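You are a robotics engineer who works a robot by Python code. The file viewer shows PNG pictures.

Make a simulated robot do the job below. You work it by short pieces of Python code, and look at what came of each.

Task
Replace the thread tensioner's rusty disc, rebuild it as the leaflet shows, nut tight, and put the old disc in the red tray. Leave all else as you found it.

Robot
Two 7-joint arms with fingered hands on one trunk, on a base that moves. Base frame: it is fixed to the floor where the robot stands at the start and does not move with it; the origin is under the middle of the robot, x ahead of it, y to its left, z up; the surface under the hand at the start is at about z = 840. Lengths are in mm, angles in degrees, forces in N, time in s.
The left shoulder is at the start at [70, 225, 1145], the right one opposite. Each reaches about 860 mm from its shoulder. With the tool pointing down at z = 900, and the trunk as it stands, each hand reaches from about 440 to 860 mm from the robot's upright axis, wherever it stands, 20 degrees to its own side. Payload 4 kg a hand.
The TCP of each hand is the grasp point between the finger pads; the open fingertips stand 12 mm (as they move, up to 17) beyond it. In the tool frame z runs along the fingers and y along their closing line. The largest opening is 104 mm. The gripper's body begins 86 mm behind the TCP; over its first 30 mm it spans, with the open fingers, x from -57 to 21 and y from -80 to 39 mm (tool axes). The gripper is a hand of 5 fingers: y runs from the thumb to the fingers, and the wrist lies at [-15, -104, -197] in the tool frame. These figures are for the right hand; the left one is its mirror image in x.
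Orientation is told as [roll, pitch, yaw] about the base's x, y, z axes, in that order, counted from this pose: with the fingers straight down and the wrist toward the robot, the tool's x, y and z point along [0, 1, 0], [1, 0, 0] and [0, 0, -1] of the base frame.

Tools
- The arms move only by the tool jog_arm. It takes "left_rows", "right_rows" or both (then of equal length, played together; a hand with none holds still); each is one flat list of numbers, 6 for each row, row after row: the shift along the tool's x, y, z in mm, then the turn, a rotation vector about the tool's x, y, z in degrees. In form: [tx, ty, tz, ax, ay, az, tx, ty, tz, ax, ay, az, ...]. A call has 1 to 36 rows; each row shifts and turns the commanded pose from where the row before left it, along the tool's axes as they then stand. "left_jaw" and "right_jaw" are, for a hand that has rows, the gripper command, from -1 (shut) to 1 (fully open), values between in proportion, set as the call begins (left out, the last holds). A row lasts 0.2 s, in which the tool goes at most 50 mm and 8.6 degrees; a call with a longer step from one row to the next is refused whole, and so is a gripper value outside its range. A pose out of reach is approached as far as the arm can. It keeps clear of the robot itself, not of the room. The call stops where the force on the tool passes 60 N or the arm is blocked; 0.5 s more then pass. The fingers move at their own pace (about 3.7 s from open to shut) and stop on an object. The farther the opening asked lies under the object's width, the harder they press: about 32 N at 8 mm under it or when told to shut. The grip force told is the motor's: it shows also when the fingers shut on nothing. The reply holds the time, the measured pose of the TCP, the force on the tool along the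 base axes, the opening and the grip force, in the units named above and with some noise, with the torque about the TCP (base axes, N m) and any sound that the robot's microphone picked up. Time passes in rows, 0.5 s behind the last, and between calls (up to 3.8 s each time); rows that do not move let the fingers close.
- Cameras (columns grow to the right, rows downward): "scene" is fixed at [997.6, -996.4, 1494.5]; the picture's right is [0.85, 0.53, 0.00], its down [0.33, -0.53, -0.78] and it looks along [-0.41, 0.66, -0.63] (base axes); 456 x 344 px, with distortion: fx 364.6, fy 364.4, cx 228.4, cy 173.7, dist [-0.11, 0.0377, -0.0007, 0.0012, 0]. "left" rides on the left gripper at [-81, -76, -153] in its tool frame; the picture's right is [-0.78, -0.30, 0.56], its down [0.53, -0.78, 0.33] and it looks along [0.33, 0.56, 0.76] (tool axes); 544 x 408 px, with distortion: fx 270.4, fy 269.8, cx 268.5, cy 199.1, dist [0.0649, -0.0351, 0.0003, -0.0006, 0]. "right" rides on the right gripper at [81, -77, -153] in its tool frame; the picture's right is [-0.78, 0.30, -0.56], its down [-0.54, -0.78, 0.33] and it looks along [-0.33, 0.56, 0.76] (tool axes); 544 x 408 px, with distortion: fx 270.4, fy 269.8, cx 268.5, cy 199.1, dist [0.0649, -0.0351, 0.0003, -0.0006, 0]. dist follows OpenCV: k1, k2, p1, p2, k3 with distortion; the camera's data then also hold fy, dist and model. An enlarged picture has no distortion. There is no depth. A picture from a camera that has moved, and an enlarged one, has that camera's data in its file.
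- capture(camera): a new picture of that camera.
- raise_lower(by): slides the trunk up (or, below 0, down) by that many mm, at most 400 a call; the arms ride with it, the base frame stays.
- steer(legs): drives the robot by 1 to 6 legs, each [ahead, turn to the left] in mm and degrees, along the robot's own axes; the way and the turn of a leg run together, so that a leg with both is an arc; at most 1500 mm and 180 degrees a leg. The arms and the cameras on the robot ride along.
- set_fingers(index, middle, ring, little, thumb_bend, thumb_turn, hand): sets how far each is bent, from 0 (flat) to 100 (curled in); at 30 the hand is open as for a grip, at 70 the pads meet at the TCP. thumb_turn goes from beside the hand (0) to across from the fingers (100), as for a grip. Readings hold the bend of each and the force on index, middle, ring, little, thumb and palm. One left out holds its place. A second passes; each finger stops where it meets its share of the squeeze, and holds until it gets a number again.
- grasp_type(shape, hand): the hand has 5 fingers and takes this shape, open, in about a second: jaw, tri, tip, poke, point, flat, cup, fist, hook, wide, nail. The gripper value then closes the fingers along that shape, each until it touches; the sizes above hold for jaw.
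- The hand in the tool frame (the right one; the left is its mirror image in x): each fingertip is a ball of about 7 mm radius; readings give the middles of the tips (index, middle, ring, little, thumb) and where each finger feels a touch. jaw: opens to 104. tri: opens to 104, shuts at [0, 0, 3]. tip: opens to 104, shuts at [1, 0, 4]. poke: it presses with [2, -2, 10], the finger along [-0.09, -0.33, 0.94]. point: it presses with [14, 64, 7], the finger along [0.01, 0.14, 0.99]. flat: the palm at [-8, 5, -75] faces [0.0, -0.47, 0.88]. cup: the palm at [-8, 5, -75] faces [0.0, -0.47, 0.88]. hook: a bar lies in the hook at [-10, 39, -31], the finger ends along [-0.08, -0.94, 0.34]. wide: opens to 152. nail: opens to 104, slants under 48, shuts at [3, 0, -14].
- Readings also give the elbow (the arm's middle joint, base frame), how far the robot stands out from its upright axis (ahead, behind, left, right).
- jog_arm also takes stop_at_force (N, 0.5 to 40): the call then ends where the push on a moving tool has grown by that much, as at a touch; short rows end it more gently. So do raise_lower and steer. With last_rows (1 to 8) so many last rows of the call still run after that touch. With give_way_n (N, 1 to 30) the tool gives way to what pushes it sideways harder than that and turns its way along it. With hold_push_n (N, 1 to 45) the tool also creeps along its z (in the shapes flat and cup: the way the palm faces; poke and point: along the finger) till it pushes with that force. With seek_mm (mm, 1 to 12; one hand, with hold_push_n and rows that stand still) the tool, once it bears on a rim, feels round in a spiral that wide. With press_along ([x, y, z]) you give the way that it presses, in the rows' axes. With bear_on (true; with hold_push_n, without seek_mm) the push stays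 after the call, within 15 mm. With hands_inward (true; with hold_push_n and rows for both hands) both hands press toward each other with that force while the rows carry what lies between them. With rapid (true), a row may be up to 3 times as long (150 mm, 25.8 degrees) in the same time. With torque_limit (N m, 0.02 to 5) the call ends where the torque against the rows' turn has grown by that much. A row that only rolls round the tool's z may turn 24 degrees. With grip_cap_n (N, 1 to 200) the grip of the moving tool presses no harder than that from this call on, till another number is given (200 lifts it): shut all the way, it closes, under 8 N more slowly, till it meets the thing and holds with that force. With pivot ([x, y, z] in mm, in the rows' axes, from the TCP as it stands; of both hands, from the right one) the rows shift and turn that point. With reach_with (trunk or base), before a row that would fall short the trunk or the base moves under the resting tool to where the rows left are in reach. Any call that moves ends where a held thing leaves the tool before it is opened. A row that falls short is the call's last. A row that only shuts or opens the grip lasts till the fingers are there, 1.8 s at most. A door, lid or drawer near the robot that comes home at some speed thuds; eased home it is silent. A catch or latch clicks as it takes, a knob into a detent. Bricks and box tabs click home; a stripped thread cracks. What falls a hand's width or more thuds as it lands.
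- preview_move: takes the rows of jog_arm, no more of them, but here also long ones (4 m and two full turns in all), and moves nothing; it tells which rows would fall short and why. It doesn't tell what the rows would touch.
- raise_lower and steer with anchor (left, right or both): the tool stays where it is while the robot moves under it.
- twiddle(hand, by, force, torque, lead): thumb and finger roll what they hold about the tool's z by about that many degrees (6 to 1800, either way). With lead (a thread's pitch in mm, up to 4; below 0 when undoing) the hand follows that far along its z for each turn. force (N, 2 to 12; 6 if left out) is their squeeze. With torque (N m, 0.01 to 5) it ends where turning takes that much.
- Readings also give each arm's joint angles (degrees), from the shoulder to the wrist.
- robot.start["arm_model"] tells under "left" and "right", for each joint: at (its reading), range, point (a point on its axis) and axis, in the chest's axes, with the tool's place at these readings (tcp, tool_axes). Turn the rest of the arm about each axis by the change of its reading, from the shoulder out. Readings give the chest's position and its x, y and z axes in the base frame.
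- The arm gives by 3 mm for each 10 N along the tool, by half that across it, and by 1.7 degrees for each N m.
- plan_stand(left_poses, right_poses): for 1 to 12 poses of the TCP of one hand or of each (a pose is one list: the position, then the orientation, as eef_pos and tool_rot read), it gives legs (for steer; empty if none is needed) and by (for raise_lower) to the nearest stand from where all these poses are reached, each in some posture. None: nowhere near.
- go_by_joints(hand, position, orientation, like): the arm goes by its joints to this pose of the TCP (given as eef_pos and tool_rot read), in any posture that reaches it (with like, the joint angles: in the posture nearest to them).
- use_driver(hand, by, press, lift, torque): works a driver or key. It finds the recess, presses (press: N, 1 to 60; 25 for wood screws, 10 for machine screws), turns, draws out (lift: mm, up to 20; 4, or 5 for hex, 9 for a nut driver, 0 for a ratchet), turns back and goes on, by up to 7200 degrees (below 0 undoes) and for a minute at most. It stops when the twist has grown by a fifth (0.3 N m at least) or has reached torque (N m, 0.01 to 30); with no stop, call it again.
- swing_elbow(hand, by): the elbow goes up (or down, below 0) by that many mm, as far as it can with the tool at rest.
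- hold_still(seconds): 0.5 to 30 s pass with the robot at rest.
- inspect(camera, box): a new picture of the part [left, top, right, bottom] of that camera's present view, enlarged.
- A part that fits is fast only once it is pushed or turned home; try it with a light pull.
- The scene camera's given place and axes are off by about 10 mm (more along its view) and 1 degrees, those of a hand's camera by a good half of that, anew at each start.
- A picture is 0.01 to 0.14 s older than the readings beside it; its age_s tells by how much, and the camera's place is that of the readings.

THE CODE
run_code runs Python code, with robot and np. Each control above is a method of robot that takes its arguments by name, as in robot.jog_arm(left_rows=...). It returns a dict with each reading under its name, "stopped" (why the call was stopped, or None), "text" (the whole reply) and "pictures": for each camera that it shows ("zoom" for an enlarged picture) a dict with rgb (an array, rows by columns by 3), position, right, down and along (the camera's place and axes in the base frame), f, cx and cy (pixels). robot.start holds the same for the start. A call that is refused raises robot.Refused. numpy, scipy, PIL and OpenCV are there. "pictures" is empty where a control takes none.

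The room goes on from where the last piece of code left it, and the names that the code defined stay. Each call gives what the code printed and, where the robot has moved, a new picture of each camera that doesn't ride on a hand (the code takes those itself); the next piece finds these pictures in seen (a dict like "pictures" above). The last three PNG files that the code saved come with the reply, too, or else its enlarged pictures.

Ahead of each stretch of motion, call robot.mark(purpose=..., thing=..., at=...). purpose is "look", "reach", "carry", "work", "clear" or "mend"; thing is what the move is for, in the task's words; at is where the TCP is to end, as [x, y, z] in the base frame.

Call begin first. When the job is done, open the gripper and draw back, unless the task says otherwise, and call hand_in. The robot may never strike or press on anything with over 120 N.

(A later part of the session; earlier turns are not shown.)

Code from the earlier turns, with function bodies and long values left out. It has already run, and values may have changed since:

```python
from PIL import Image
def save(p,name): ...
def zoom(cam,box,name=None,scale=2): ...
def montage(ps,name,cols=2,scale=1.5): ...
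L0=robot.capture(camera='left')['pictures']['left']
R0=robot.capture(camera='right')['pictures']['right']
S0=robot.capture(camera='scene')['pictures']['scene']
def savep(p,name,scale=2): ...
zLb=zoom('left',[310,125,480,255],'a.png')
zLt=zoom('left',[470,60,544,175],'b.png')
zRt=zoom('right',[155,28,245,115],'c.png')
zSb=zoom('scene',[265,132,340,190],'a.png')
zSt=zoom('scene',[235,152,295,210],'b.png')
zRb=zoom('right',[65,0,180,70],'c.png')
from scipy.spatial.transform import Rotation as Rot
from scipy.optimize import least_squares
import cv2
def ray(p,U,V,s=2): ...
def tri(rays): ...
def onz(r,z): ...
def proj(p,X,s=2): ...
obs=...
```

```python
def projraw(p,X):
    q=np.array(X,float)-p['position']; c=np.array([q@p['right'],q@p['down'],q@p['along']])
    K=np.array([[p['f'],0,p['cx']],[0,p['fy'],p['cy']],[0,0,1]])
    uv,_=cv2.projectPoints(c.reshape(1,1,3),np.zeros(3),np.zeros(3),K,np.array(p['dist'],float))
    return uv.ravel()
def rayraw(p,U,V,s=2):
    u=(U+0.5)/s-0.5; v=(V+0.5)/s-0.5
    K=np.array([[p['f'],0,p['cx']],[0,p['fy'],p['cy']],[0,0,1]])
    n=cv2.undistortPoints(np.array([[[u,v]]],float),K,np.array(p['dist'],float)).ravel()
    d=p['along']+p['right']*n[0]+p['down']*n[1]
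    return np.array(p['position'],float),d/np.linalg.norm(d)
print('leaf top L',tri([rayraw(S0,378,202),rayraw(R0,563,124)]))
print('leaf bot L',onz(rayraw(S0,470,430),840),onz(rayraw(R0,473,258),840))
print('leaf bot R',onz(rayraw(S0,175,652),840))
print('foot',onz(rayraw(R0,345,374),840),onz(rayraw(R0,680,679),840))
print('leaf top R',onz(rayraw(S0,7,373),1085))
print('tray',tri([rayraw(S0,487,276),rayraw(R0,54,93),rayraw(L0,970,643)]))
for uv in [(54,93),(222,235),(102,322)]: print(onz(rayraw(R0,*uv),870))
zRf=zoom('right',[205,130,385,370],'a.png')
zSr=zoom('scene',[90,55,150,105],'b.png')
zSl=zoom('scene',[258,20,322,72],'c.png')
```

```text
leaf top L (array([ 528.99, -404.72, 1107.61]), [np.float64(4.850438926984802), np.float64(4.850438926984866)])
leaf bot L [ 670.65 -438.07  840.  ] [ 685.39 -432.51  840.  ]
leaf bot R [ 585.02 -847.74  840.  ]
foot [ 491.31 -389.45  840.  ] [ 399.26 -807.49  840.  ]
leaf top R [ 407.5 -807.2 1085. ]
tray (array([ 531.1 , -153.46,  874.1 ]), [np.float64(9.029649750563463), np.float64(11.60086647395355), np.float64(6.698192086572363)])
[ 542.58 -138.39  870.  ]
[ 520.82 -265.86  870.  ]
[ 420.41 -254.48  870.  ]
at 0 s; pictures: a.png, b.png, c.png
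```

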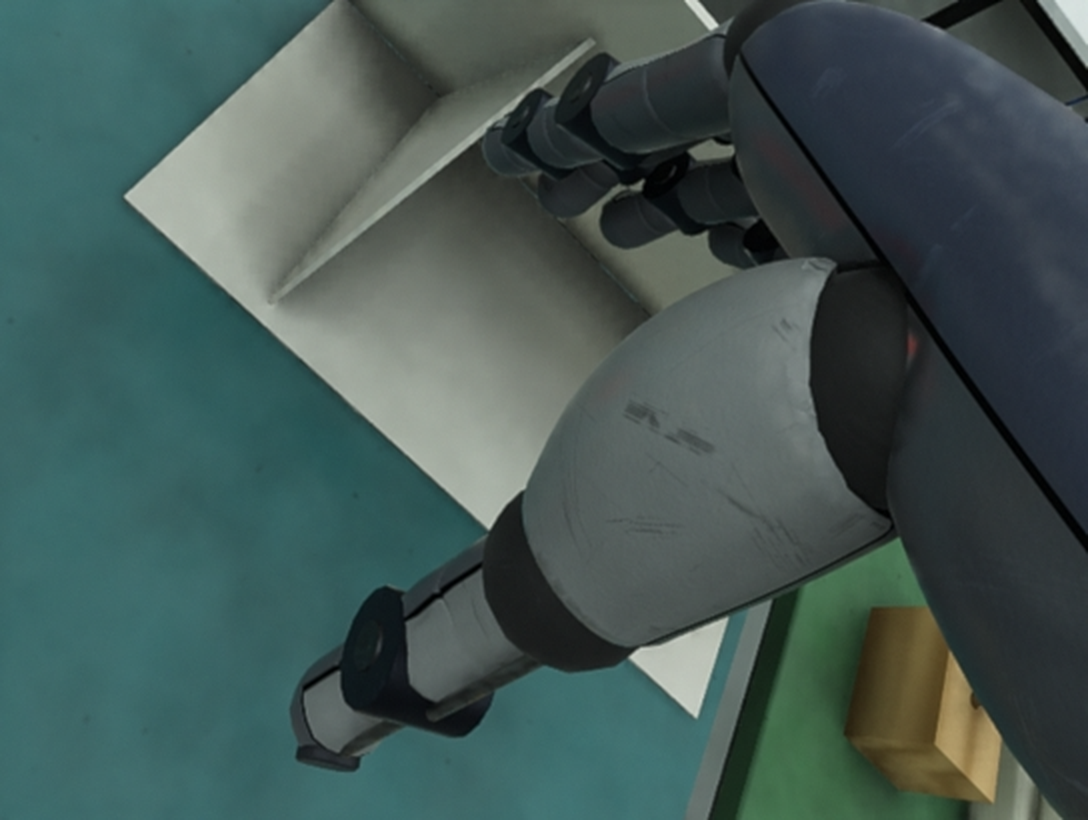

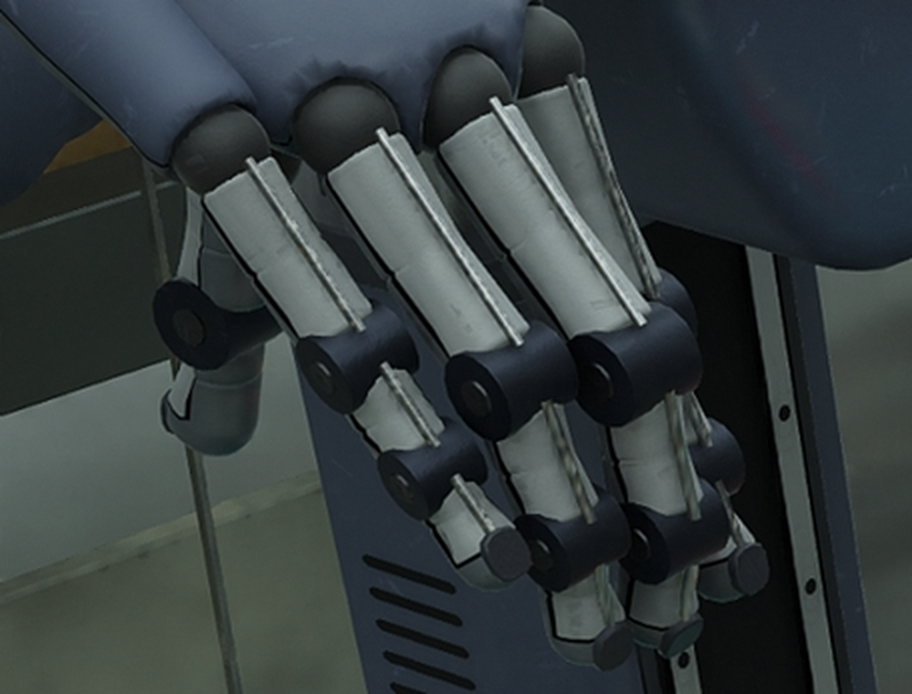

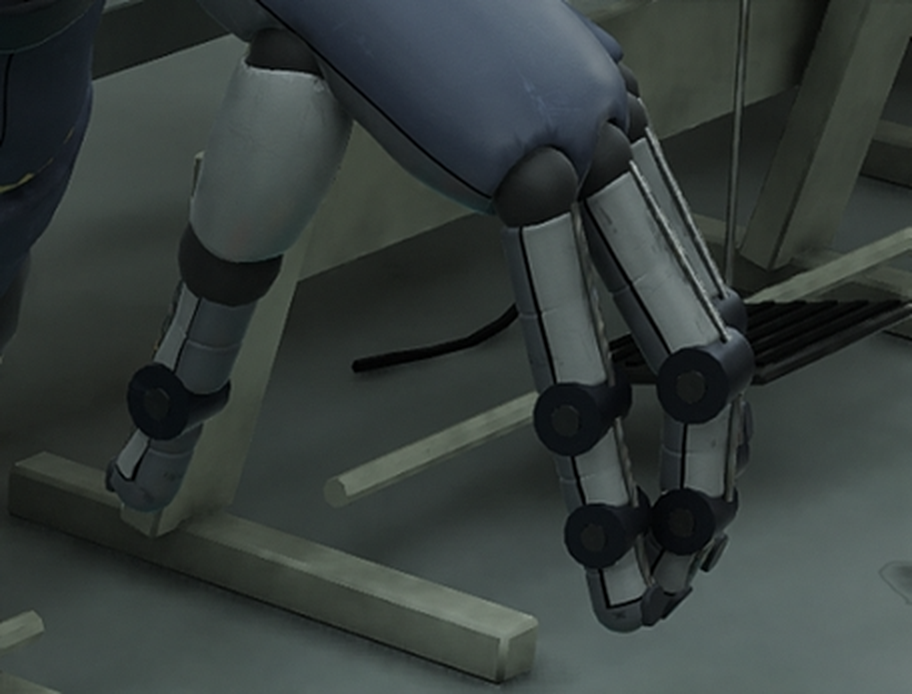

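```python
from PIL import ImageDraw
R0T=np.array([[0,1,0],[1,0,0],[0,0,-1.]]).T
def Rtool(rpy): return Rot.from_euler('xyz',rpy,degrees=True).as_matrix()@R0T
st=robot.start
tipsR=np.array([[6.3,58.5,3],[-11.3,59,4.1],[-27.8,59.8,-0.2],[-43.2,57.6,-19.5],[0,-59.3,2.1]])
tipsL=tipsR*[-1,1,1]
WR=np.array([350.5,-455.4,1111.0])+tipsR@R0T.T
WL=np.array([607.0,-64.9,1110.0])+tipsL@R0T.T
def overlay(p,pts,name,rad=7,s=2,curves=[]):
    im=Image.fromarray(p['rgb']); im=im.resize((im.width*s,im.height*s),Image.LANCZOS); d=ImageDraw.Draw(im)
    for X in pts:
        v=X-p['position']; v/=np.linalg.norm(v); a=np.cross(v,[0,0,1.]); a/=np.linalg.norm(a); b=np.cross(v,a)
        t=np.linspace(0,2*np.pi,40); C=X+rad*(np.outer(np.cos(t),a)+np.outer(np.sin(t),b))
        d.line([tuple(q) for q in proj(p,C,s)],fill=(255,255,0))
    for C in curves: d.line([tuple(q) for q in proj(p,C,s)],fill=(0,255,0))
    if name: im.save(name)
    return im
overlay(zRf,WR,'a.png');overlay(zSr,WR,'b.png');overlay(zSl,WL,'c.png')
print(proj(zRf,WR),proj(zSr,WR),proj(zSl,WL))
```

```text
[[507.16 178.85]
 [560.23 219.49]
 [622.19 247.32]
 [725.12 262.7 ]
 [351.73 724.85]] [[709.61 551.6 ]
 [642.54 597.49]
 [573.98 613.87]
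 [477.99 541.94]
 [209.16 407.16]] [[613.28 587.06]
 [646.26 565.59]
 [681.23 522.56]
 [710.69 411.82]
 [138.54 466.98]]
at 0 s; pictures: a.png, b.png, c.png
```

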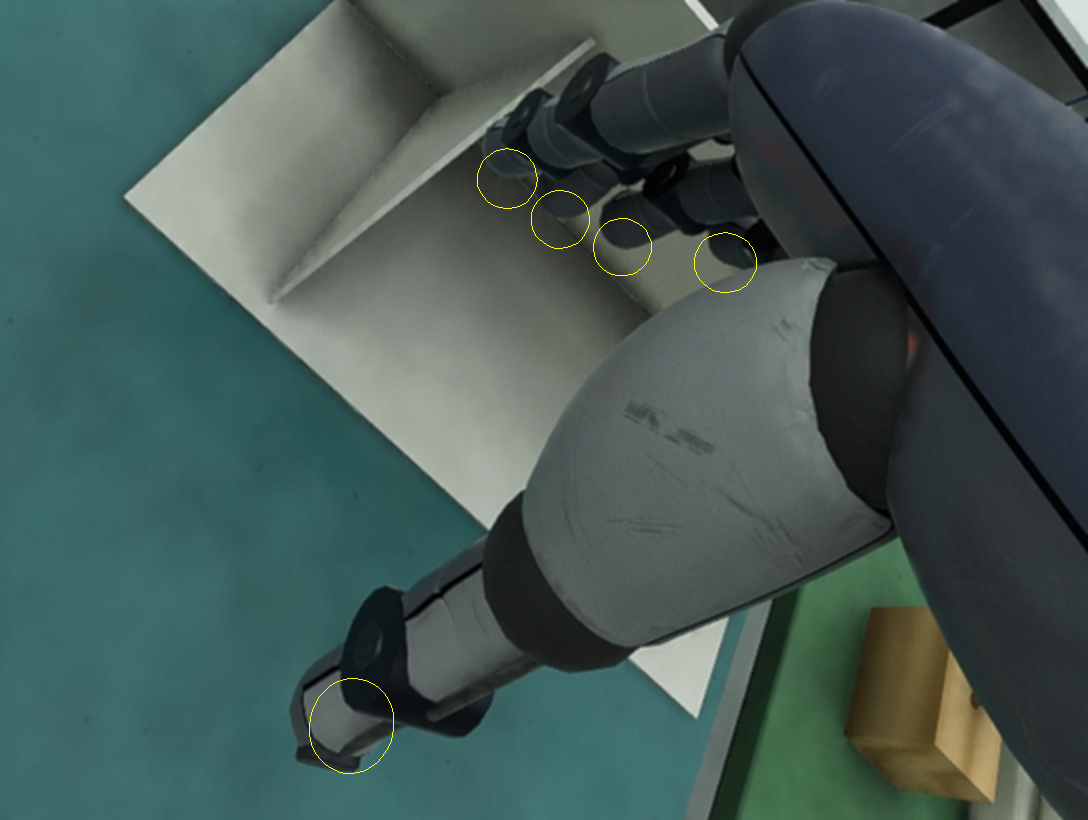

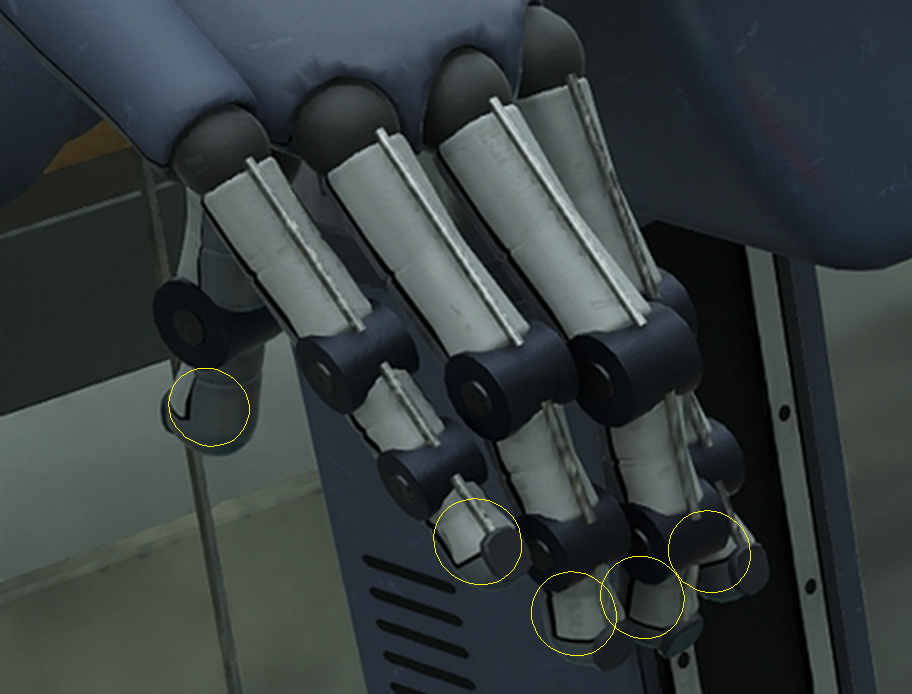

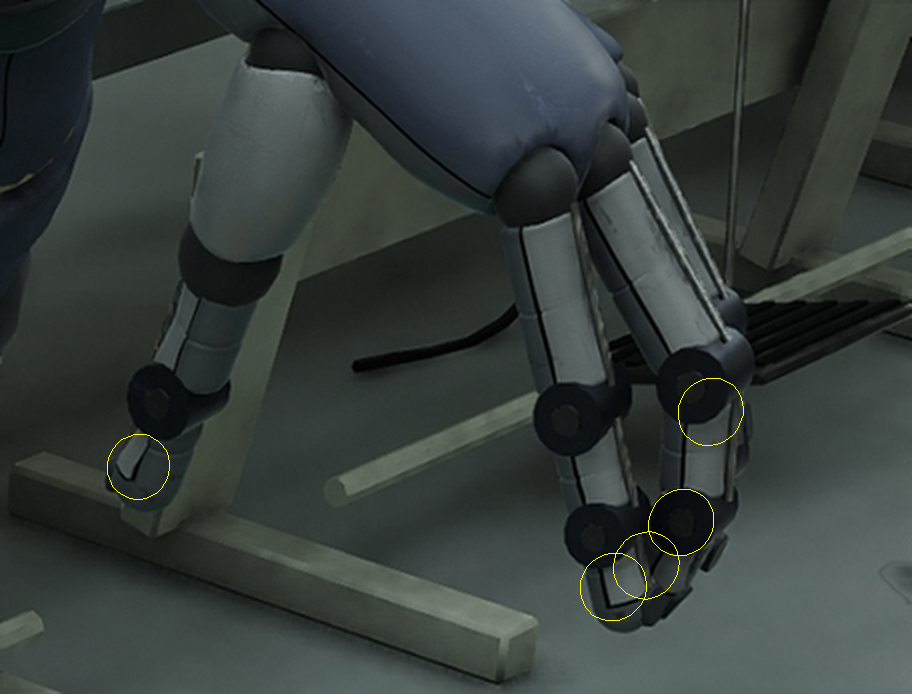

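```python
zLf=zoom('left',[160,130,340,370]); overlay(zLf,WL,'a.png'); print(proj(zLf,WL))
for p in (zSb,zSt,zSr,zSl): p['cam']='scene'
for p in (zLb,zLt,zLf): p['cam']='left'
for p in (zRb,zRt,zRf): p['cam']='right'
CAL={'scene':np.zeros(6),'left':np.zeros(6),'right':np.zeros(6)}
def corr(p,c=None):
    c=CAL[p['cam']] if c is None else c
    A=np.stack([p['right'],p['down'],p['along']],1)
    A2=A@Rot.from_rotvec(c[3:6],degrees=True).as_matrix()
    q=dict(p); q['position']=p['position']+A@c[:3]; q['right'],q['down'],q['along']=A2.T
    return q
_z=zoom
def zoom(cam,box,name=None,scale=2):
    p=_z(cam,[float(b) for b in box],name,scale); p['cam']=cam; return p
zS1=zoom('scene',[170,85,215,120]); zR1=zoom('right',[260,45,305,80]); zS2=zoom('scene',[200,120,250,165]); zR2=zoom('right',[0,35,125,170])
savep(zS1,'b.png'); savep(zR1,'c.png')
```

```text
[[552.56 184.36]
 [499.57 224.98]
 [437.61 252.92]
 [334.45 268.85]
 [708.61 734.08]]
at 0 s; pictures: a.png, b.png, c.png
```

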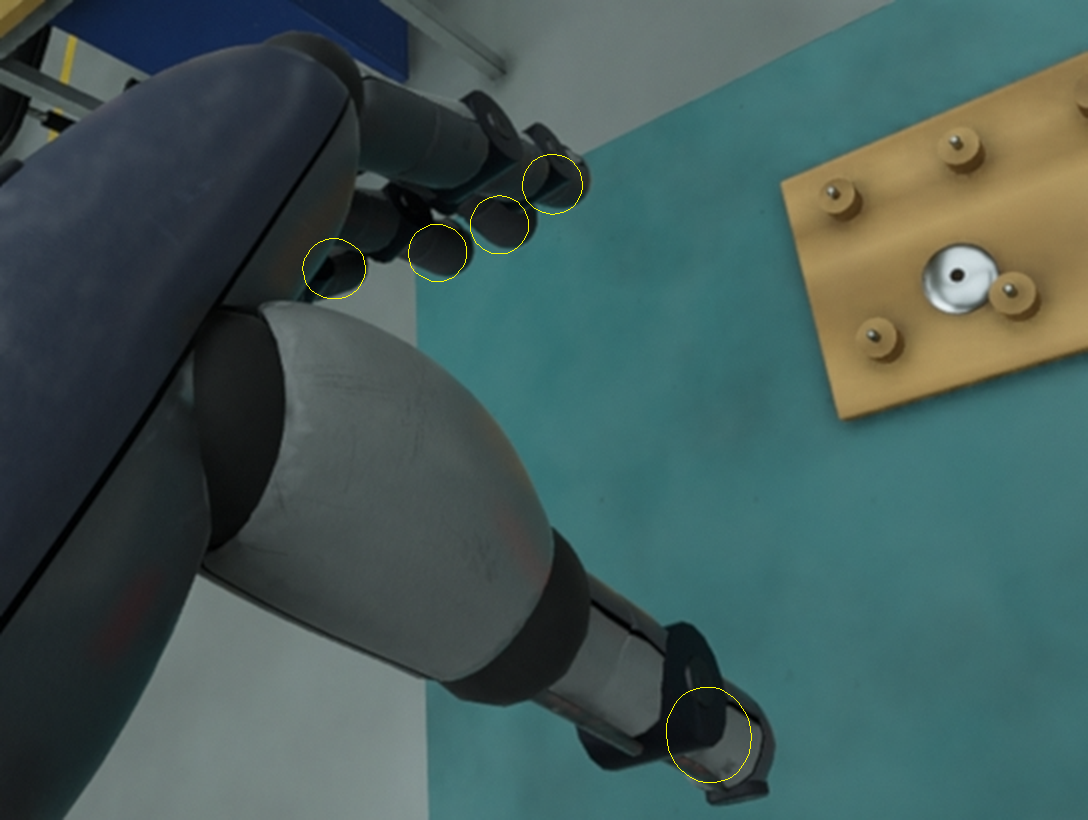

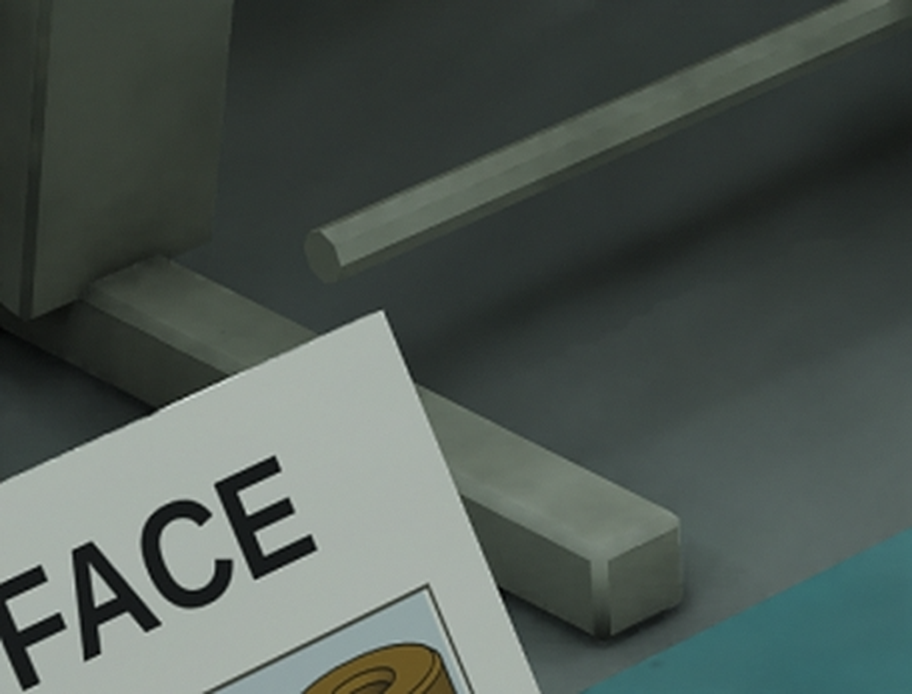

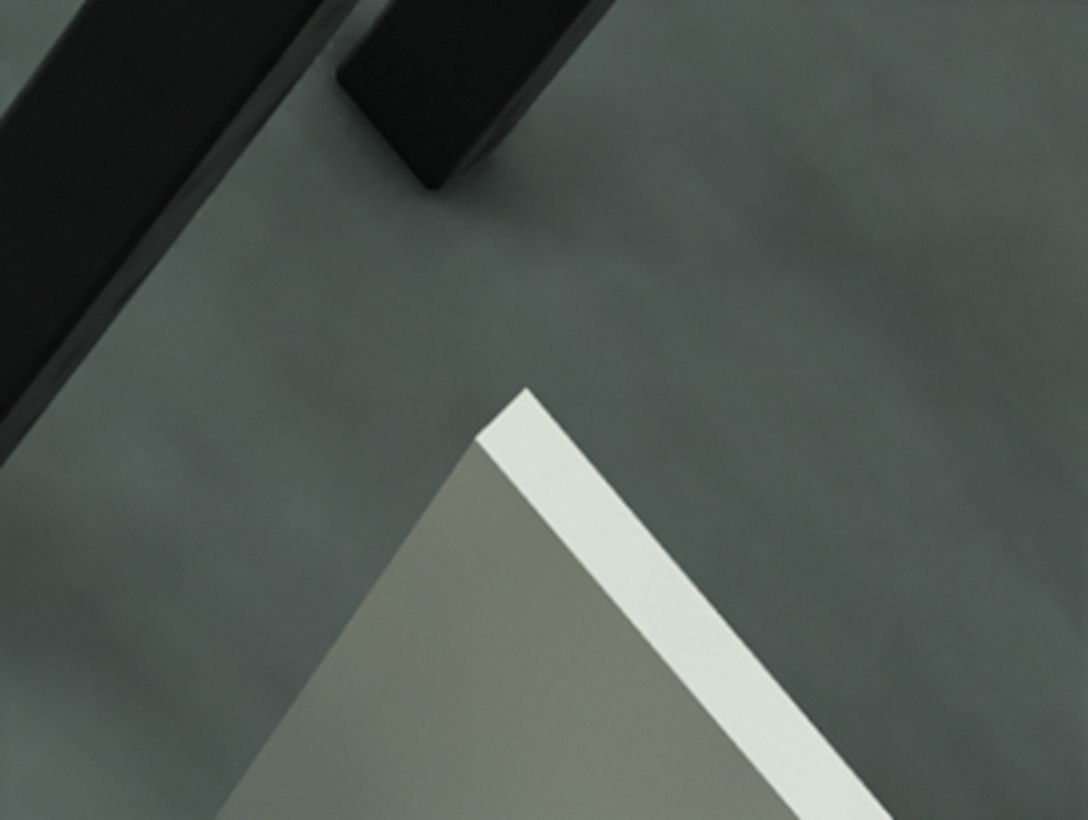

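```python
obs['leaf']=[(zS1,383,310),(zR1,526,387)]
known=[(zRf,WR[0],512,147),(zRf,WR[1],567,188),(zRf,WR[2],629,219),(zRf,WR[3],737,240),(zRf,WR[4],335,708),
(zLf,WL[0],560,178),(zLf,WL[1],507,220),(zLf,WL[2],443,250),(zLf,WL[4],730,740),
(zSr,WR[0],720,562),(zSr,WR[1],660,612),(zSr,WR[2],584,624),(zSr,WR[3],487,550),(zSr,WR[4],216,414),(zSl,WL[0],621,598),(zSl,WL[4],146,476)]
def BA(verbose=True):
    names=list(obs); X0=np.array([tri([ray(corr(a[0]),a[1],a[2]) for a in obs[k]])[0] for k in names])
    cams=['scene','left','right']
    # per-station pose noise
    keys=sorted({(a[0]['cam'],)+tuple(a[0]['position']) for k in names for a in obs[k] if a[0]['cam']!='scene'})
    def un(x): return {c:x[6*i:6*i+6] for i,c in enumerate(cams)},{k:x[18+6*i:24+6*i] for i,k in enumerate(keys)},dict(zip(names,x[18+6*len(keys):].reshape(-1,3)))
    def res(x,show=False):
        C,N,P=un(x); r=[]
        for k in names:
            for a in obs[k]:
                p=a[0]; c=C[p['cam']]+N.get((p['cam'],)+tuple(p['position']),0)
                dist=np.linalg.norm(P[k]-p['position'])
                e=(proj(corr(p,c),P[k])-a[1:3])/2/p['f']*dist
                sg=0.8 if k[0] in 'cb' else 0.2
                if show and np.linalg.norm(e)>2.5*sg: print(' ',k,p['cam'],e)
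                r+=list(e/sg)
        for p,X,U,V in known:
            e=(proj(corr(p,C[p['cam']]),X)-[U,V])/2/p['f']*np.linalg.norm(X-p['position']); r+=list(e/1.2)
            if show>1: print('  tip',p['cam'],e)
        for c in cams:
            s=1 if c=='scene' else .6
            r+=list(C[c]/(np.array([6,6,10,.7,.7,.7])*s))
        for k in keys: r+=list(N[k]/np.array([.4,.4,.4,.04,.04,.04]))
        zs=np.array([P[k][2] for k in names if k[0]=='p' and len(k)==3]); r+=list((zs-zs.mean())/.15)
        zs=np.array([P[k][2] for k in names if k[0]=='c']); r+=list((zs-zs.mean())/.7)
        r.append((P['scrR'][2]-P['scrL'][2])/.2)
        r+=list(((P['scrR']+P['scrL'])/2-P['nut'])[:2]/.5)
        return np.array(r)
    x0=np.concatenate([CAL[c] for c in cams]+[np.zeros(6*len(keys)),X0.ravel()])
    s=least_squares(res,x0,loss='soft_l1',f_scale=2); C,N,P=un(s.x)
    for c in cams: CAL[c]=C[c].copy()
    if verbose:
        res(s.x,verbose); print(CAL, 'cost',s.cost)
        for k in keys: print(k,N[k])
        for k in names: print(k,P[k])
    return P
P=BA(2)
```

```text
tip right [-0.14 -0.03]
  tip right [-0.29  0.7 ]
  tip right [0.15 0.55]
  tip right [-0.04 -0.48]
  tip right [0.56 0.18]
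  tip left [0.56 0.33]
  tip left [0.28 0.21]
  tip left [ 0.51 -0.2 ]
  tip left [-1.09  0.06]
  tip scene [ 0.25 -0.22]
  tip scene [-1.01 -0.96]
  tip scene [ 0.41 -0.16]
  tip scene [0.71 0.14]
  tip scene [-0.1   0.21]
  tip scene [0.28 0.2 ]
  tip scene [-0.1   0.44]
{'scene': array([-8.78, -0.55,  2.36,  0.12,  0.4 ,  0.01]), 'left': array([-1.92,  2.34,  3.72,  0.38, -0.13, -0.17]), 'right': array([ 0.26,  4.9 ,  8.56, -0.53, -0.1 , -1.  ])} cost 12.044929096776759
('left', np.float64(530.4), np.float64(-147.4), np.float64(1262.2)) [-0.05 -0.02 -0.02  0.   -0.   -0.  ]
('right', np.float64(272.6), np.float64(-374.0), np.float64(1263.3)) [-0.03 -0.05  0.03 -0.   -0.   -0.  ]
pNR [ 671.9  -191.5   865.59]
pNM [ 684.55 -132.55  865.62]
pNL [697.28 -73.7  865.61]
pFR [ 745.3  -207.48  865.58]
pFM [ 757.99 -148.47  865.62]
pFL [770.98 -89.56 865.47]
disc [ 706.88 -117.29  852.4 ]
nut [ 688.19 -328.25  950.83]
scrR [ 680.45 -363.61  848.51]
scrL [ 695.92 -293.09  848.51]
cFR [ 765.11 -241.55  845.62]
cNR [ 639.64 -214.79  845.61]
cFL [803.04 -66.43 845.7 ]
cNL [677.52 -39.18 845.82]
blkNR [ 665.21 -345.07  870.19]
blkFR [ 703.01 -352.83  869.85]
blkNL [ 674.34 -304.08  870.01]
leaf [ 521.51 -405.68 1104.78]
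at 0 s; pictures: none, as the robot has not moved
```

```python
def circ(c,r,z=None,n=72):
    t=np.linspace(0,2*np.pi,n); z=c[2] if z is None else z
    return np.stack([c[0]+r*np.cos(t),c[1]+r*np.sin(t),np.full(n,z)],1)
def zoomat(cam,X,half_mm,name=None):
    p=robot.capture(camera=cam)['pictures'][cam]; p['cam']=cam; pc=corr(p)
    uv=projraw(pc,X); d=(np.array(X)-pc['position'])@pc['along']; h=half_mm*p['f']/d
    H,W=p['rgb'].shape[:2]
    b=[max(0,uv[0]-h*1.33),max(0,uv[1]-h),min(W,uv[0]+h*1.33),min(H,uv[1]+h)]
    return zoom(cam,b,name)
def sideview(p,axis,z0,z1,w=30,ppm=10):
    # resample picture on the vertical plane through the axis that faces the camera
    pc=corr(p); v=np.array([axis[0],axis[1],0])-pc['position']*[1,1,0]; v/=np.linalg.norm(v); a=np.cross(v,[0,0,1.])
    us=np.arange(-w,w,1/ppm); zs=np.arange(z1,z0,-1/ppm)
    G=np.array([axis[0],axis[1],0])+us[None,:,None]*a+zs[:,None,None]*np.array([0,0,1.])
    uv=proj(pc,G,1).astype(np.float32)
    im=Image.fromarray(cv2.remap(p['rgb'],uv[...,0],uv[...,1],cv2.INTER_CUBIC)); d=ImageDraw.Draw(im)
    for z in range(int(np.ceil(z0/5)*5),int(z1),5):
        y=(z1-z)*ppm; d.line([(0,y),(40,y)],fill='yellow'); d.text((42,y-5),str(z),fill='yellow')
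        for u in range(-w+10,w,5): d.ellipse([((u+w)*ppm-1,y-1),((u+w)*ppm+1,y+1)],fill='yellow' if u else 'cyan')
    return im
def hcat(ims,name):
    M=Image.new('RGB',(sum(i.width for i in ims),max(i.height for i in ims))); x=0
    for i in ims: M.paste(i,(x,0)); x+=i.width
    M.save(name)
AX=P['nut'][:2].copy()
hcat([sideview(zSt,AX,865,965),sideview(zRt,AX,865,965)],'a.png')
hcat([sideview(zSb,P['disc'],825,875),sideview(zSb,P['pNR'],825,875)],'b.png')
```

```text
at 0 s; pictures: a.png, b.png
```

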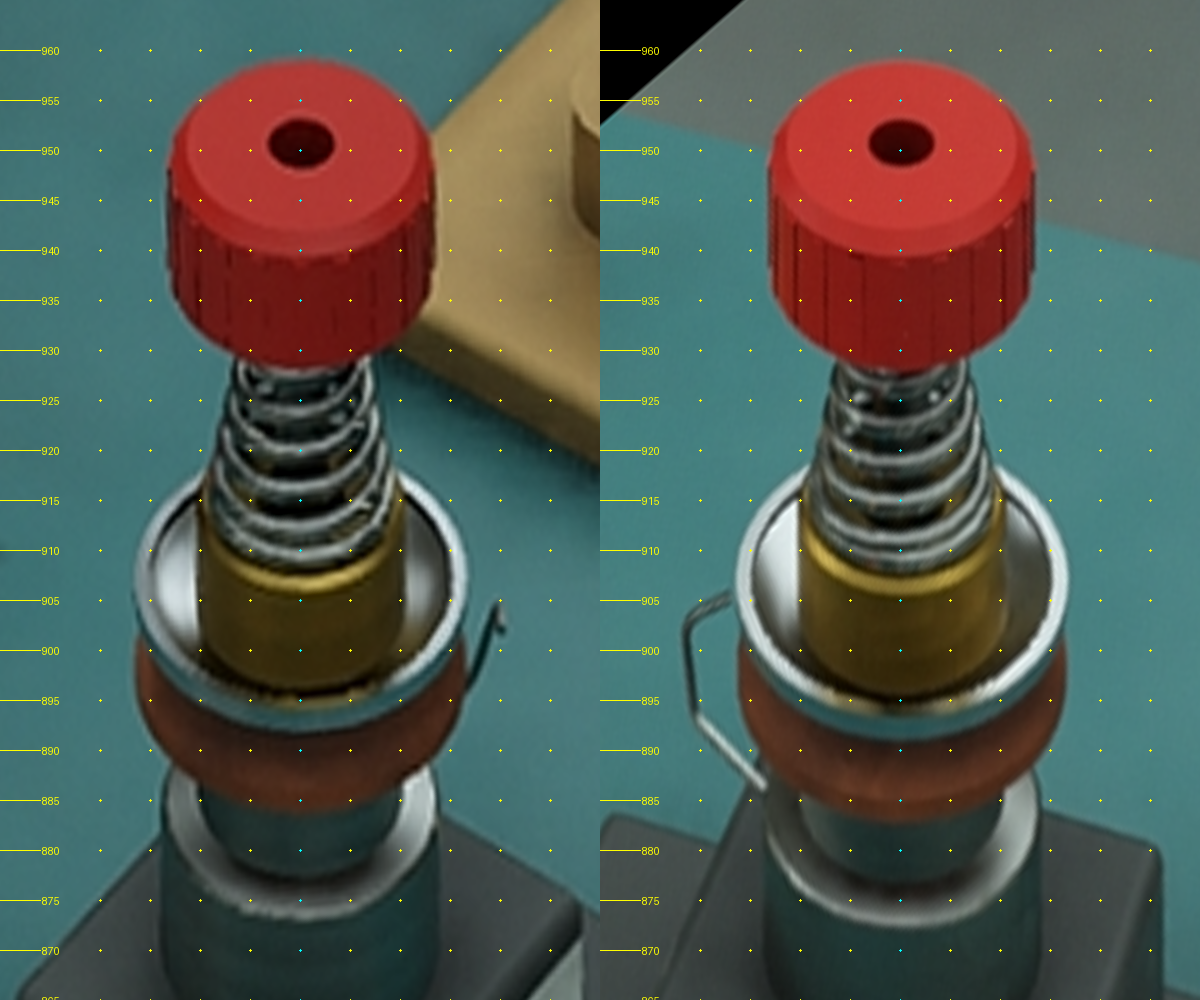

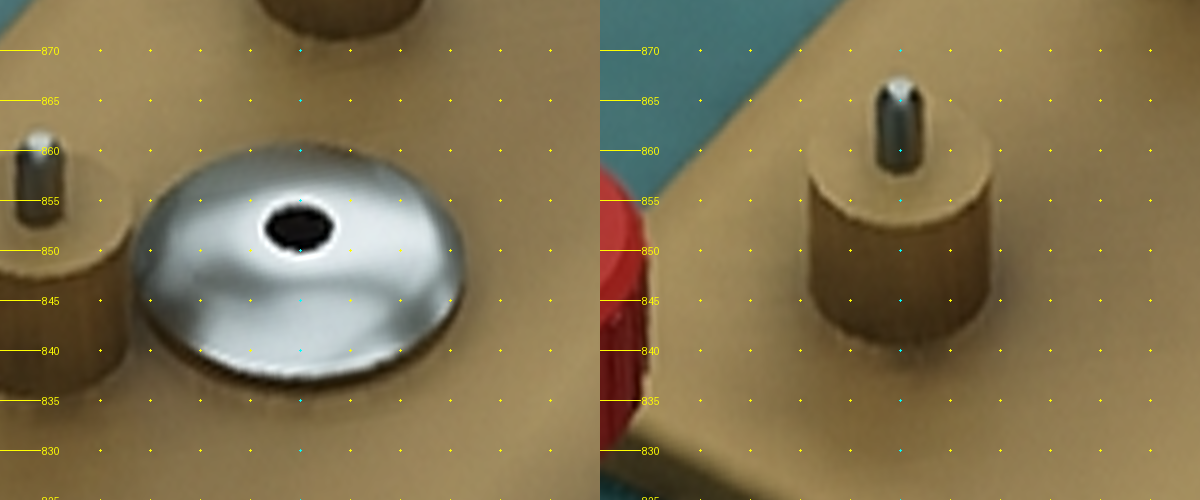

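```python
from scipy.spatial.transform import Slerp
from scipy.interpolate import BSpline
LAST=[robot.start]
def show(r,h='right'):
    LAST[0]=r
    ks=['eef_pos','tool_rot','contact_force','moment','finger_gap','gripper_force','finger forces','fingertips','elbow']
    print('t',r.get('time_s'),'stopped:',r['stopped'])
    for k in ks: print(' ',k,r.get(h+'_'+k))
    std=('time_s','left_','right_','trunk travel','robot x','stands out','chest ')
    for l in r['text'].split('\n'):
        if not l.startswith(std) or (l.startswith(h) and l.split(':')[0][len(h)+1:] not in ks+['shape','bend','joint angles']): print('  |',l)
def rows_from(poses):
    out=[]
    for (p0,Ra),(p1,Rb) in zip(poses[:-1],poses[1:]):
        out+=list(Ra.T@(p1-p0))+list(Rot.from_matrix(Ra.T@Rb).as_rotvec(degrees=True))
    return [float(v) for v in out]
def path(pts,rpy0,rpy1,n,ease=True):
    pts=np.array(pts,float); k=min(2,len(pts)-1); m=len(pts)
    kn=np.r_[[0]*k,np.linspace(0,1,m-k+1),[1]*k]; C=BSpline(kn,pts,k)(np.linspace(0,1,400))
    s=np.r_[0,np.cumsum(np.linalg.norm(np.diff(C,axis=0),axis=1)+1e-9)]
    t=np.linspace(0,1,n+1); u=(1-np.cos(np.pi*t))/2 if ease else t
    Q=np.stack([np.interp(u*s[-1],s,C[:,i]) for i in range(3)],1)
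    Rs=Slerp([0,1],Rot.from_matrix([Rtool(rpy0),Rtool(rpy1)]))(u).as_matrix()
    return list(zip(Q,Rs))
YAW=[0,0,-35]
rr=rows_from(path([[350,-455.5,1111],[390,-280,1111],[640,-270,1080],[688,-328,1000]],[0,0,0],YAW,18))
LP=[680,150,950];LR=[0,-25,-62]
lr=rows_from(path([[607,-65,1110],[640,130,1090],LP],[0,0,0],LR,18))
print(np.abs(np.reshape(rr,(-1,6))).max(0),np.abs(np.reshape(lr,(-1,6))).max(0))
print(robot.preview_move(left_rows=lr,right_rows=rr)['text'])
print(robot.plan_stand(right_poses=[[688,-328,900]+YAW,[688,-328,1000]+YAW,[707,-117,855]+YAW,[707,-117,855,0,0,-56],[745,-207,865]+YAW,[758,-148,865]+YAW,[771,-90,865]+YAW,[672,-191,865]+YAW,[480,-195,860]+YAW])['text'])
robot.mark(purpose='reach',thing='nut',at=[688,-328,948])
show(robot.grasp_type(shape='tip',hand='right'))
zRf2=zoom('right',[205,130,385,370],'a.png'); zSr2=zoom('scene',[85,45,150,105],'b.png'); print(zRf2['position'],zRf2['along'])
```

```text
[32.48 38.36 17.    0.    0.    3.04] [23.83  8.9  15.67  1.95  1.17  5.29]
every row is in reach
left fingertips at the last pose, as now bent (base frame): [[700.0, 100.0, 972.0], [716.0, 107.0, 971.0], [730.0, 115.0, 976.0], [738.0, 132.0, 991.0], [655.0, 197.0, 923.0]]
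right fingertips at the last pose, as now bent (base frame): [[740.0, -356.0, 997.0], [731.0, -370.0, 996.0], [721.0, -384.0, 1000.0], [711.0, -396.0, 1019.0], [641.0, -294.0, 998.0]]
legs: [[0.0, 26.6], [167.7, 0.0], [0.0, -26.6]]
by: 100.0
t 0.9 stopped: None
  eef_pos [350.4, -456.0, 1111.4]
  tool_rot [0.1, 0.0, 0.0]
  contact_force [-0.2, -0.1, 1.1]
  moment [-0.01, 0.03, -0.01]
  finger_gap 103.4
  gripper_force 0.0
  finger forces [0.0, 0.0, 0.0, 0.1, 0.0, 0.0]
  fingertips [[1.1, 57.8, 3.4], [-9.0, -3.9, -42.2], [-24.9, -7.4, -51.3], [-36.2, -9.8, -55.0], [0.0, -58.9, 1.9]]
  elbow [85.4, -543.8, 1052.1]
[ 272.5 -374.  1263.4] [ 0.56 -0.33 -0.76]
at 1 s; pictures: scene, a.png, b.png
```

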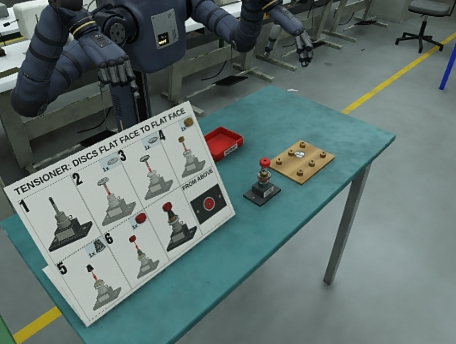

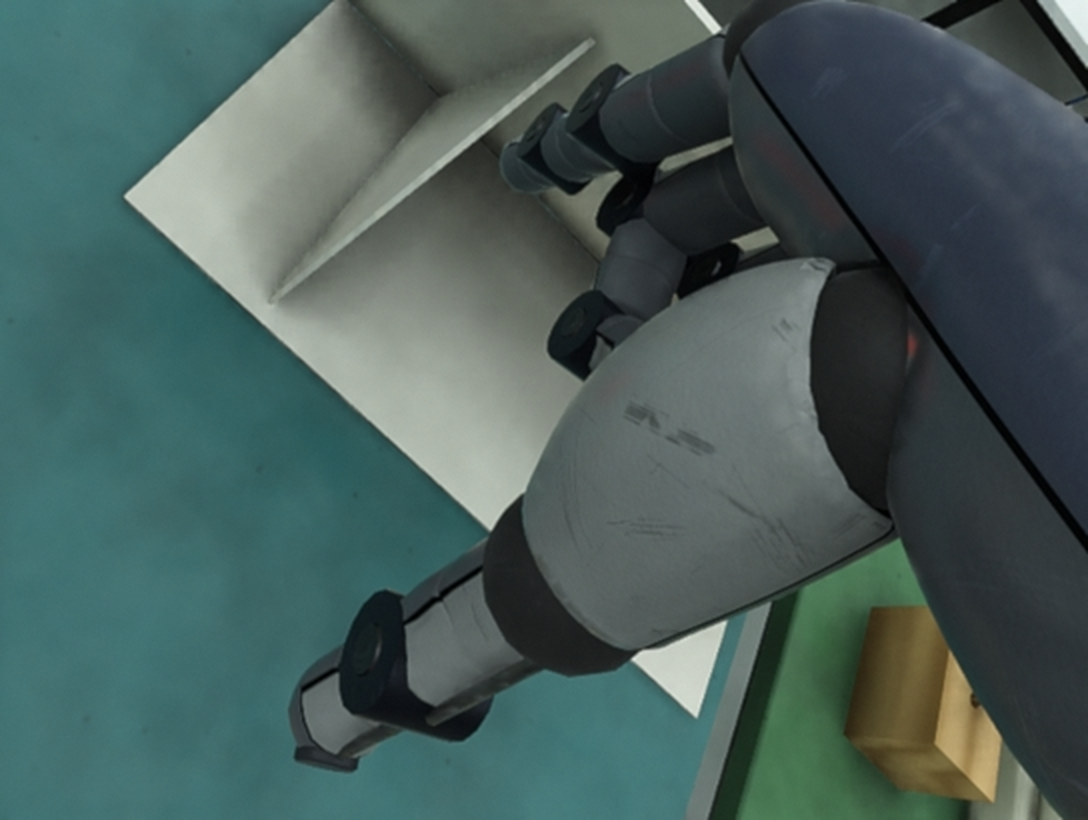

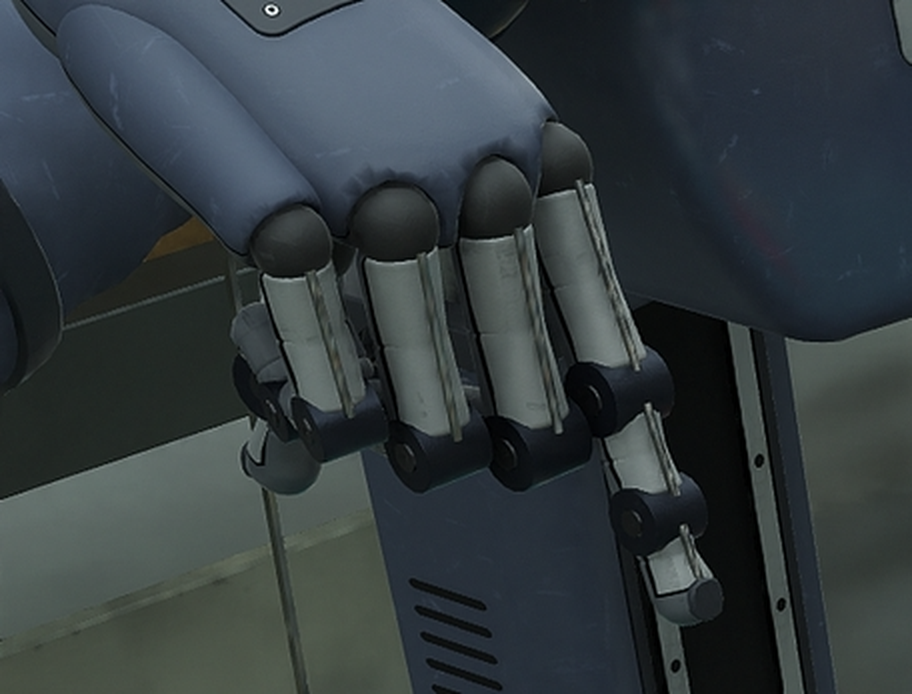

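```python
for q in [[688,-328,900],[688,-328,1000],[707,-117,850],[745,-207,865],[758,-148,865],[771,-90,865],[672,-191,865],[685,-132,865],[697,-74,865],[480,-195,860]]:
  for y in (-20,-35,-55):
    a=robot.plan_stand(right_poses=[q+[0,0,y]])['text'].replace('\n',' ')
    b=robot.preview_move(right_rows=rows_from([(np.array([350,-455.5,1111.]),Rtool([0,0,0])),(np.array([500,-300,1000.]),Rtool([0,0,y])),(np.array(q,float),Rtool([0,0,y]))]),left_rows=rows_from([(np.array([607,-65,1110.]),R0T),(np.array(LP,float),Rtool(LR)),(np.array(LP,float),Rtool(LR))]))['text'].split('\n')
    print(q,y,a,'|',[l for l in b if 'fingertips' not in l])
```

```text
very row is in reach']
[688, -328, 1000] -55 legs: [[75.0, 0.0]] by: 0.0 | ['right hand would fall short: row 2 (row 2: joint 1, 2 at its end (1 is at the shoulder); short by 10.0 mm and 0.0 degrees; another posture of the arm reaches the last pose; with reach_with the robot looks for a place from which the rows are in reach)']
[707, -117, 850] -20 legs: [[75.0, 0.0]] by: 0.0 | ['right hand would fall short: row 2 (row 2: joint 1, 2 at its end (1 is at the shoulder); short by 138.0 mm and 0.0 degrees; another posture of the arm reaches the last pose; with reach_with the robot looks for a place from which the rows are in reach)']
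[707, -117, 850] -35 legs: [[75.0, 0.0]] by: 0.0 | ['right hand would fall short: row 2 (row 2: joint 1, 2 at its end (1 is at the shoulder); short by 162.0 mm and 0.0 degrees; another posture of the arm reaches the last pose; with reach_with the robot looks for a place from which the rows are in reach)']
[707, -117, 850] -55 legs: [[0.0, 45.0], [106.1, 0.0], [0.0, -45.0]] by: 0.0 | ['right hand would fall short: row 2 (row 2: joint 1, 2 at its end (1 is at the shoulder); short by 198.0 mm and 0.0 degrees; another posture of the arm reaches the last pose; with reach_with the robot looks for a place from which the rows are in reach)']
[745, -207, 865] -20 legs: [[75.0, 0.0]] by: 0.0 | ['right hand would fall short: row 2 (row 2: joint 1, 2 at its end (1 is at the shoulder); short by 106.0 mm and 0.0 degrees; another posture of the arm reaches the last pose; with reach_with the robot looks for a place from which the rows are in reach)']
[745, -207, 865] -35 legs: [[0.0, 45.0], [106.1, 0.0], [0.0, -45.0]] by: 0.0 | ['right hand would fall short: row 2 (row 2: joint 1, 2 at its end (1 is at the shoulder); short by 129.0 mm and 0.0 degrees; another posture of the arm reaches the last pose; with reach_with the robot looks for a place from which the rows are in reach)']
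[745, -207, 865] -55 legs: [[150.0, 0.0]] by: 0.0 | ['right hand would fall short: row 2 (row 2: joint 1, 2 at its end (1 is at the shoulder); short by 165.0 mm and 0.0 degrees; another posture of the arm reaches the last pose; with reach_with the robot looks for a place from which the rows are in reach)']
[758, -148, 865] -20 legs: [[0.0, 45.0], [106.1, 0.0], [0.0, -45.0]] by: 0.0 | ['right hand would fall short: row 2 (row 2: joint 1, 2 at its end (1 is at the shoulder); short by 147.0 mm and 0.0 degrees; another posture of the arm reaches the last pose; with reach_with the robot looks for a place from which the rows are in reach)']
[758, -148, 865] -35 legs: [[150.0, 0.0]] by: 0.0 | ['right hand would fall short: row 2 (row 2: joint 1, 2 at its end (1 is at the shoulder); short by 171.0 mm and 0.0 degrees; another posture of the arm reaches the last pose; with reach_with the robot looks for a place from which the rows are in reach)']
[758, -148, 865] -55 legs: [[0.0, 26.6], [167.7, 0.0], [0.0, -26.6]] by: 0.0 | ['right hand would fall short: row 2 (row 2: joint 1, 2 at its end (1 is at the shoulder); short by 207.0 mm and 0.0 degrees; no clear posture reaches the last pose from here; it does with the base 100.0 mm ahead and 0.0 to the left; it does with the tool turned by [9.0, -12.0, 0.0] degrees about the base axes; with reach_with the robot looks for a place from which the rows are in reach)']
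[771, -90, 865] -20 legs: [[150.0, 0.0]] by: 0.0 | ['right hand would fall short: row 2 (row 2: joint 1, 2 at its end (1 is at the shoulder); short by 191.0 mm and 0.0 degrees; the last pose is in reach with the trunk moved by 50.0 mm; with reach_with the robot looks for a place from which the rows are in reach)']
[771, -90, 865] -35 legs: [[150.0, 0.0]] by: 0.0 | ['right hand would fall short: row 2 (row 2: joint 1, 2 at its end (1 is at the shoulder); short by 216.0 mm and 0.0 degrees; no clear posture reaches the last pose from here; it does with the base 100.0 mm ahead and 0.0 to the left; it does with the tool turned by [25.0, -17.0, 0.0] degrees about the base axes; with reach_with the robot looks for a place from which the rows are in reach)']
[771, -90, 865] -55 legs: [[0.0, 26.6], [167.7, 0.0], [0.0, -26.6]] by: 0.0 | ['right hand would fall short: row 2 (row 2: joint 1, 2 at its end (1 is at the shoulder); short by 252.0 mm and 0.0 degrees; no clear posture reaches the last pose from here; it does with the base 100.0 mm ahead and 0.0 to the left; it does with the tool turned by [17.0, -25.0, 0.0] degrees about the base axes; with reach_with the robot looks for a place from which the rows are in reach)']
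[672, -191, 865] -20 legs: [] by: 0.0 | ['right hand would fall short: row 2 (row 2: joint 1, 2 at its end (1 is at the shoulder); short by 63.0 mm and 0.0 degrees; another posture of the arm reaches the last pose; with reach_with the robot looks for a place from which the rows are in reach)']
[672, -191, 865] -35 legs: [] by: -100.0 | ['right hand would fall short: row 2 (row 2: joint 1, 2 at its end (1 is at the shoulder); short by 86.0 mm and 0.0 degrees; another posture of the arm reaches the last pose; with reach_with the robot looks for a place from which the rows are in reach)']
[672, -191, 865] -55 legs: [[75.0, 0.0]] by: 0.0 | ['right hand would fall short: row 2 (row 2: joint 1, 2 at its end (1 is at the shoulder); short by 122.0 mm and 0.0 degrees; another posture of the arm reaches the last pose; with reach_with the robot looks for a place from which the rows are in reach)']
[685, -132, 865] -20 legs: [[75.0, 0.0]] by: 0.0 | ['right hand would fall short: row 2 (row 2: joint 1, 2 at its end (1 is at the shoulder); short by 108.0 mm and 0.0 degrees; another posture of the arm reaches the last pose; with reach_with the robot looks for a place from which the rows are in reach)']
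[685, -132, 865] -35 legs: [[75.0, 0.0]] by: 0.0 | ['right hand would fall short: row 2 (row 2: joint 1, 2 at its end (1 is at the shoulder); short by 132.0 mm and 0.0 degrees; another posture of the arm reaches the last pose; with reach_with the robot looks for a place from which the rows are in reach)']
[685, -132, 865] -55 legs: [[0.0, 45.0], [106.1, 0.0], [0.0, -45.0]] by: 0.0 | ['right hand would fall short: row 2 (row 2: joint 1, 2 at its end (1 is at the shoulder); short by 167.0 mm and 0.0 degrees; another posture of the arm reaches the last pose; with reach_with the robot looks for a place from which the rows are in reach)']
[697, -74, 865] -20 legs: [[75.0, 0.0]] by: 0.0 | ['right hand would fall short: row 2 (row 2: joint 1, 2 at its end (1 is at the shoulder); short by 156.0 mm and 0.0 degrees; another posture of the arm reaches the last pose; with reach_with the robot looks for a place from which the rows are in reach)']
[697, -74, 865] -35 legs: [[75.0, 0.0]] by: 0.0 | ['right hand would fall short: row 2 (row 2: joint 1, 2 at its end (1 is at the shoulder); short by 181.0 mm and 0.0 degrees; another posture of the arm reaches the last pose; with reach_with the robot looks for a place from which the rows are in reach)']
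[697, -74, 865] -55 legs: [[150.0, 0.0]] by: 0.0 | ['right hand would fall short: row 2 (row 2: joint 1, 2 at its end (1 is at the shoulder); short by 216.0 mm and 0.0 degrees; another posture of the arm reaches the last pose; with reach_with the robot looks for a place from which the rows are in reach)']
[480, -195, 860] -20 legs: [] by: 0.0 | ['every row is in reach']
[480, -195, 860] -35 legs: [] by: 0.0 | ['right hand would fall short: row 2 (row 2: joint 1, 2 at its end (1 is at the shoulder); short by 4.0 mm and 0.0 degrees; another posture of the arm reaches the last pose; with reach_with the robot looks for a place from which the rows are in reach)']
[480, -195, 860] -55 legs: [] by: 0.0 | ['right hand would fall short: row 2 (row 2: joint 1, 2 at its end (1 is at the shoulder); short by 34.0 mm and 0.0 degrees; another posture of the arm reaches the last pose; with reach_with the robot looks for a place from which the rows are in reach)']
at 1 s; pictures: scene
```

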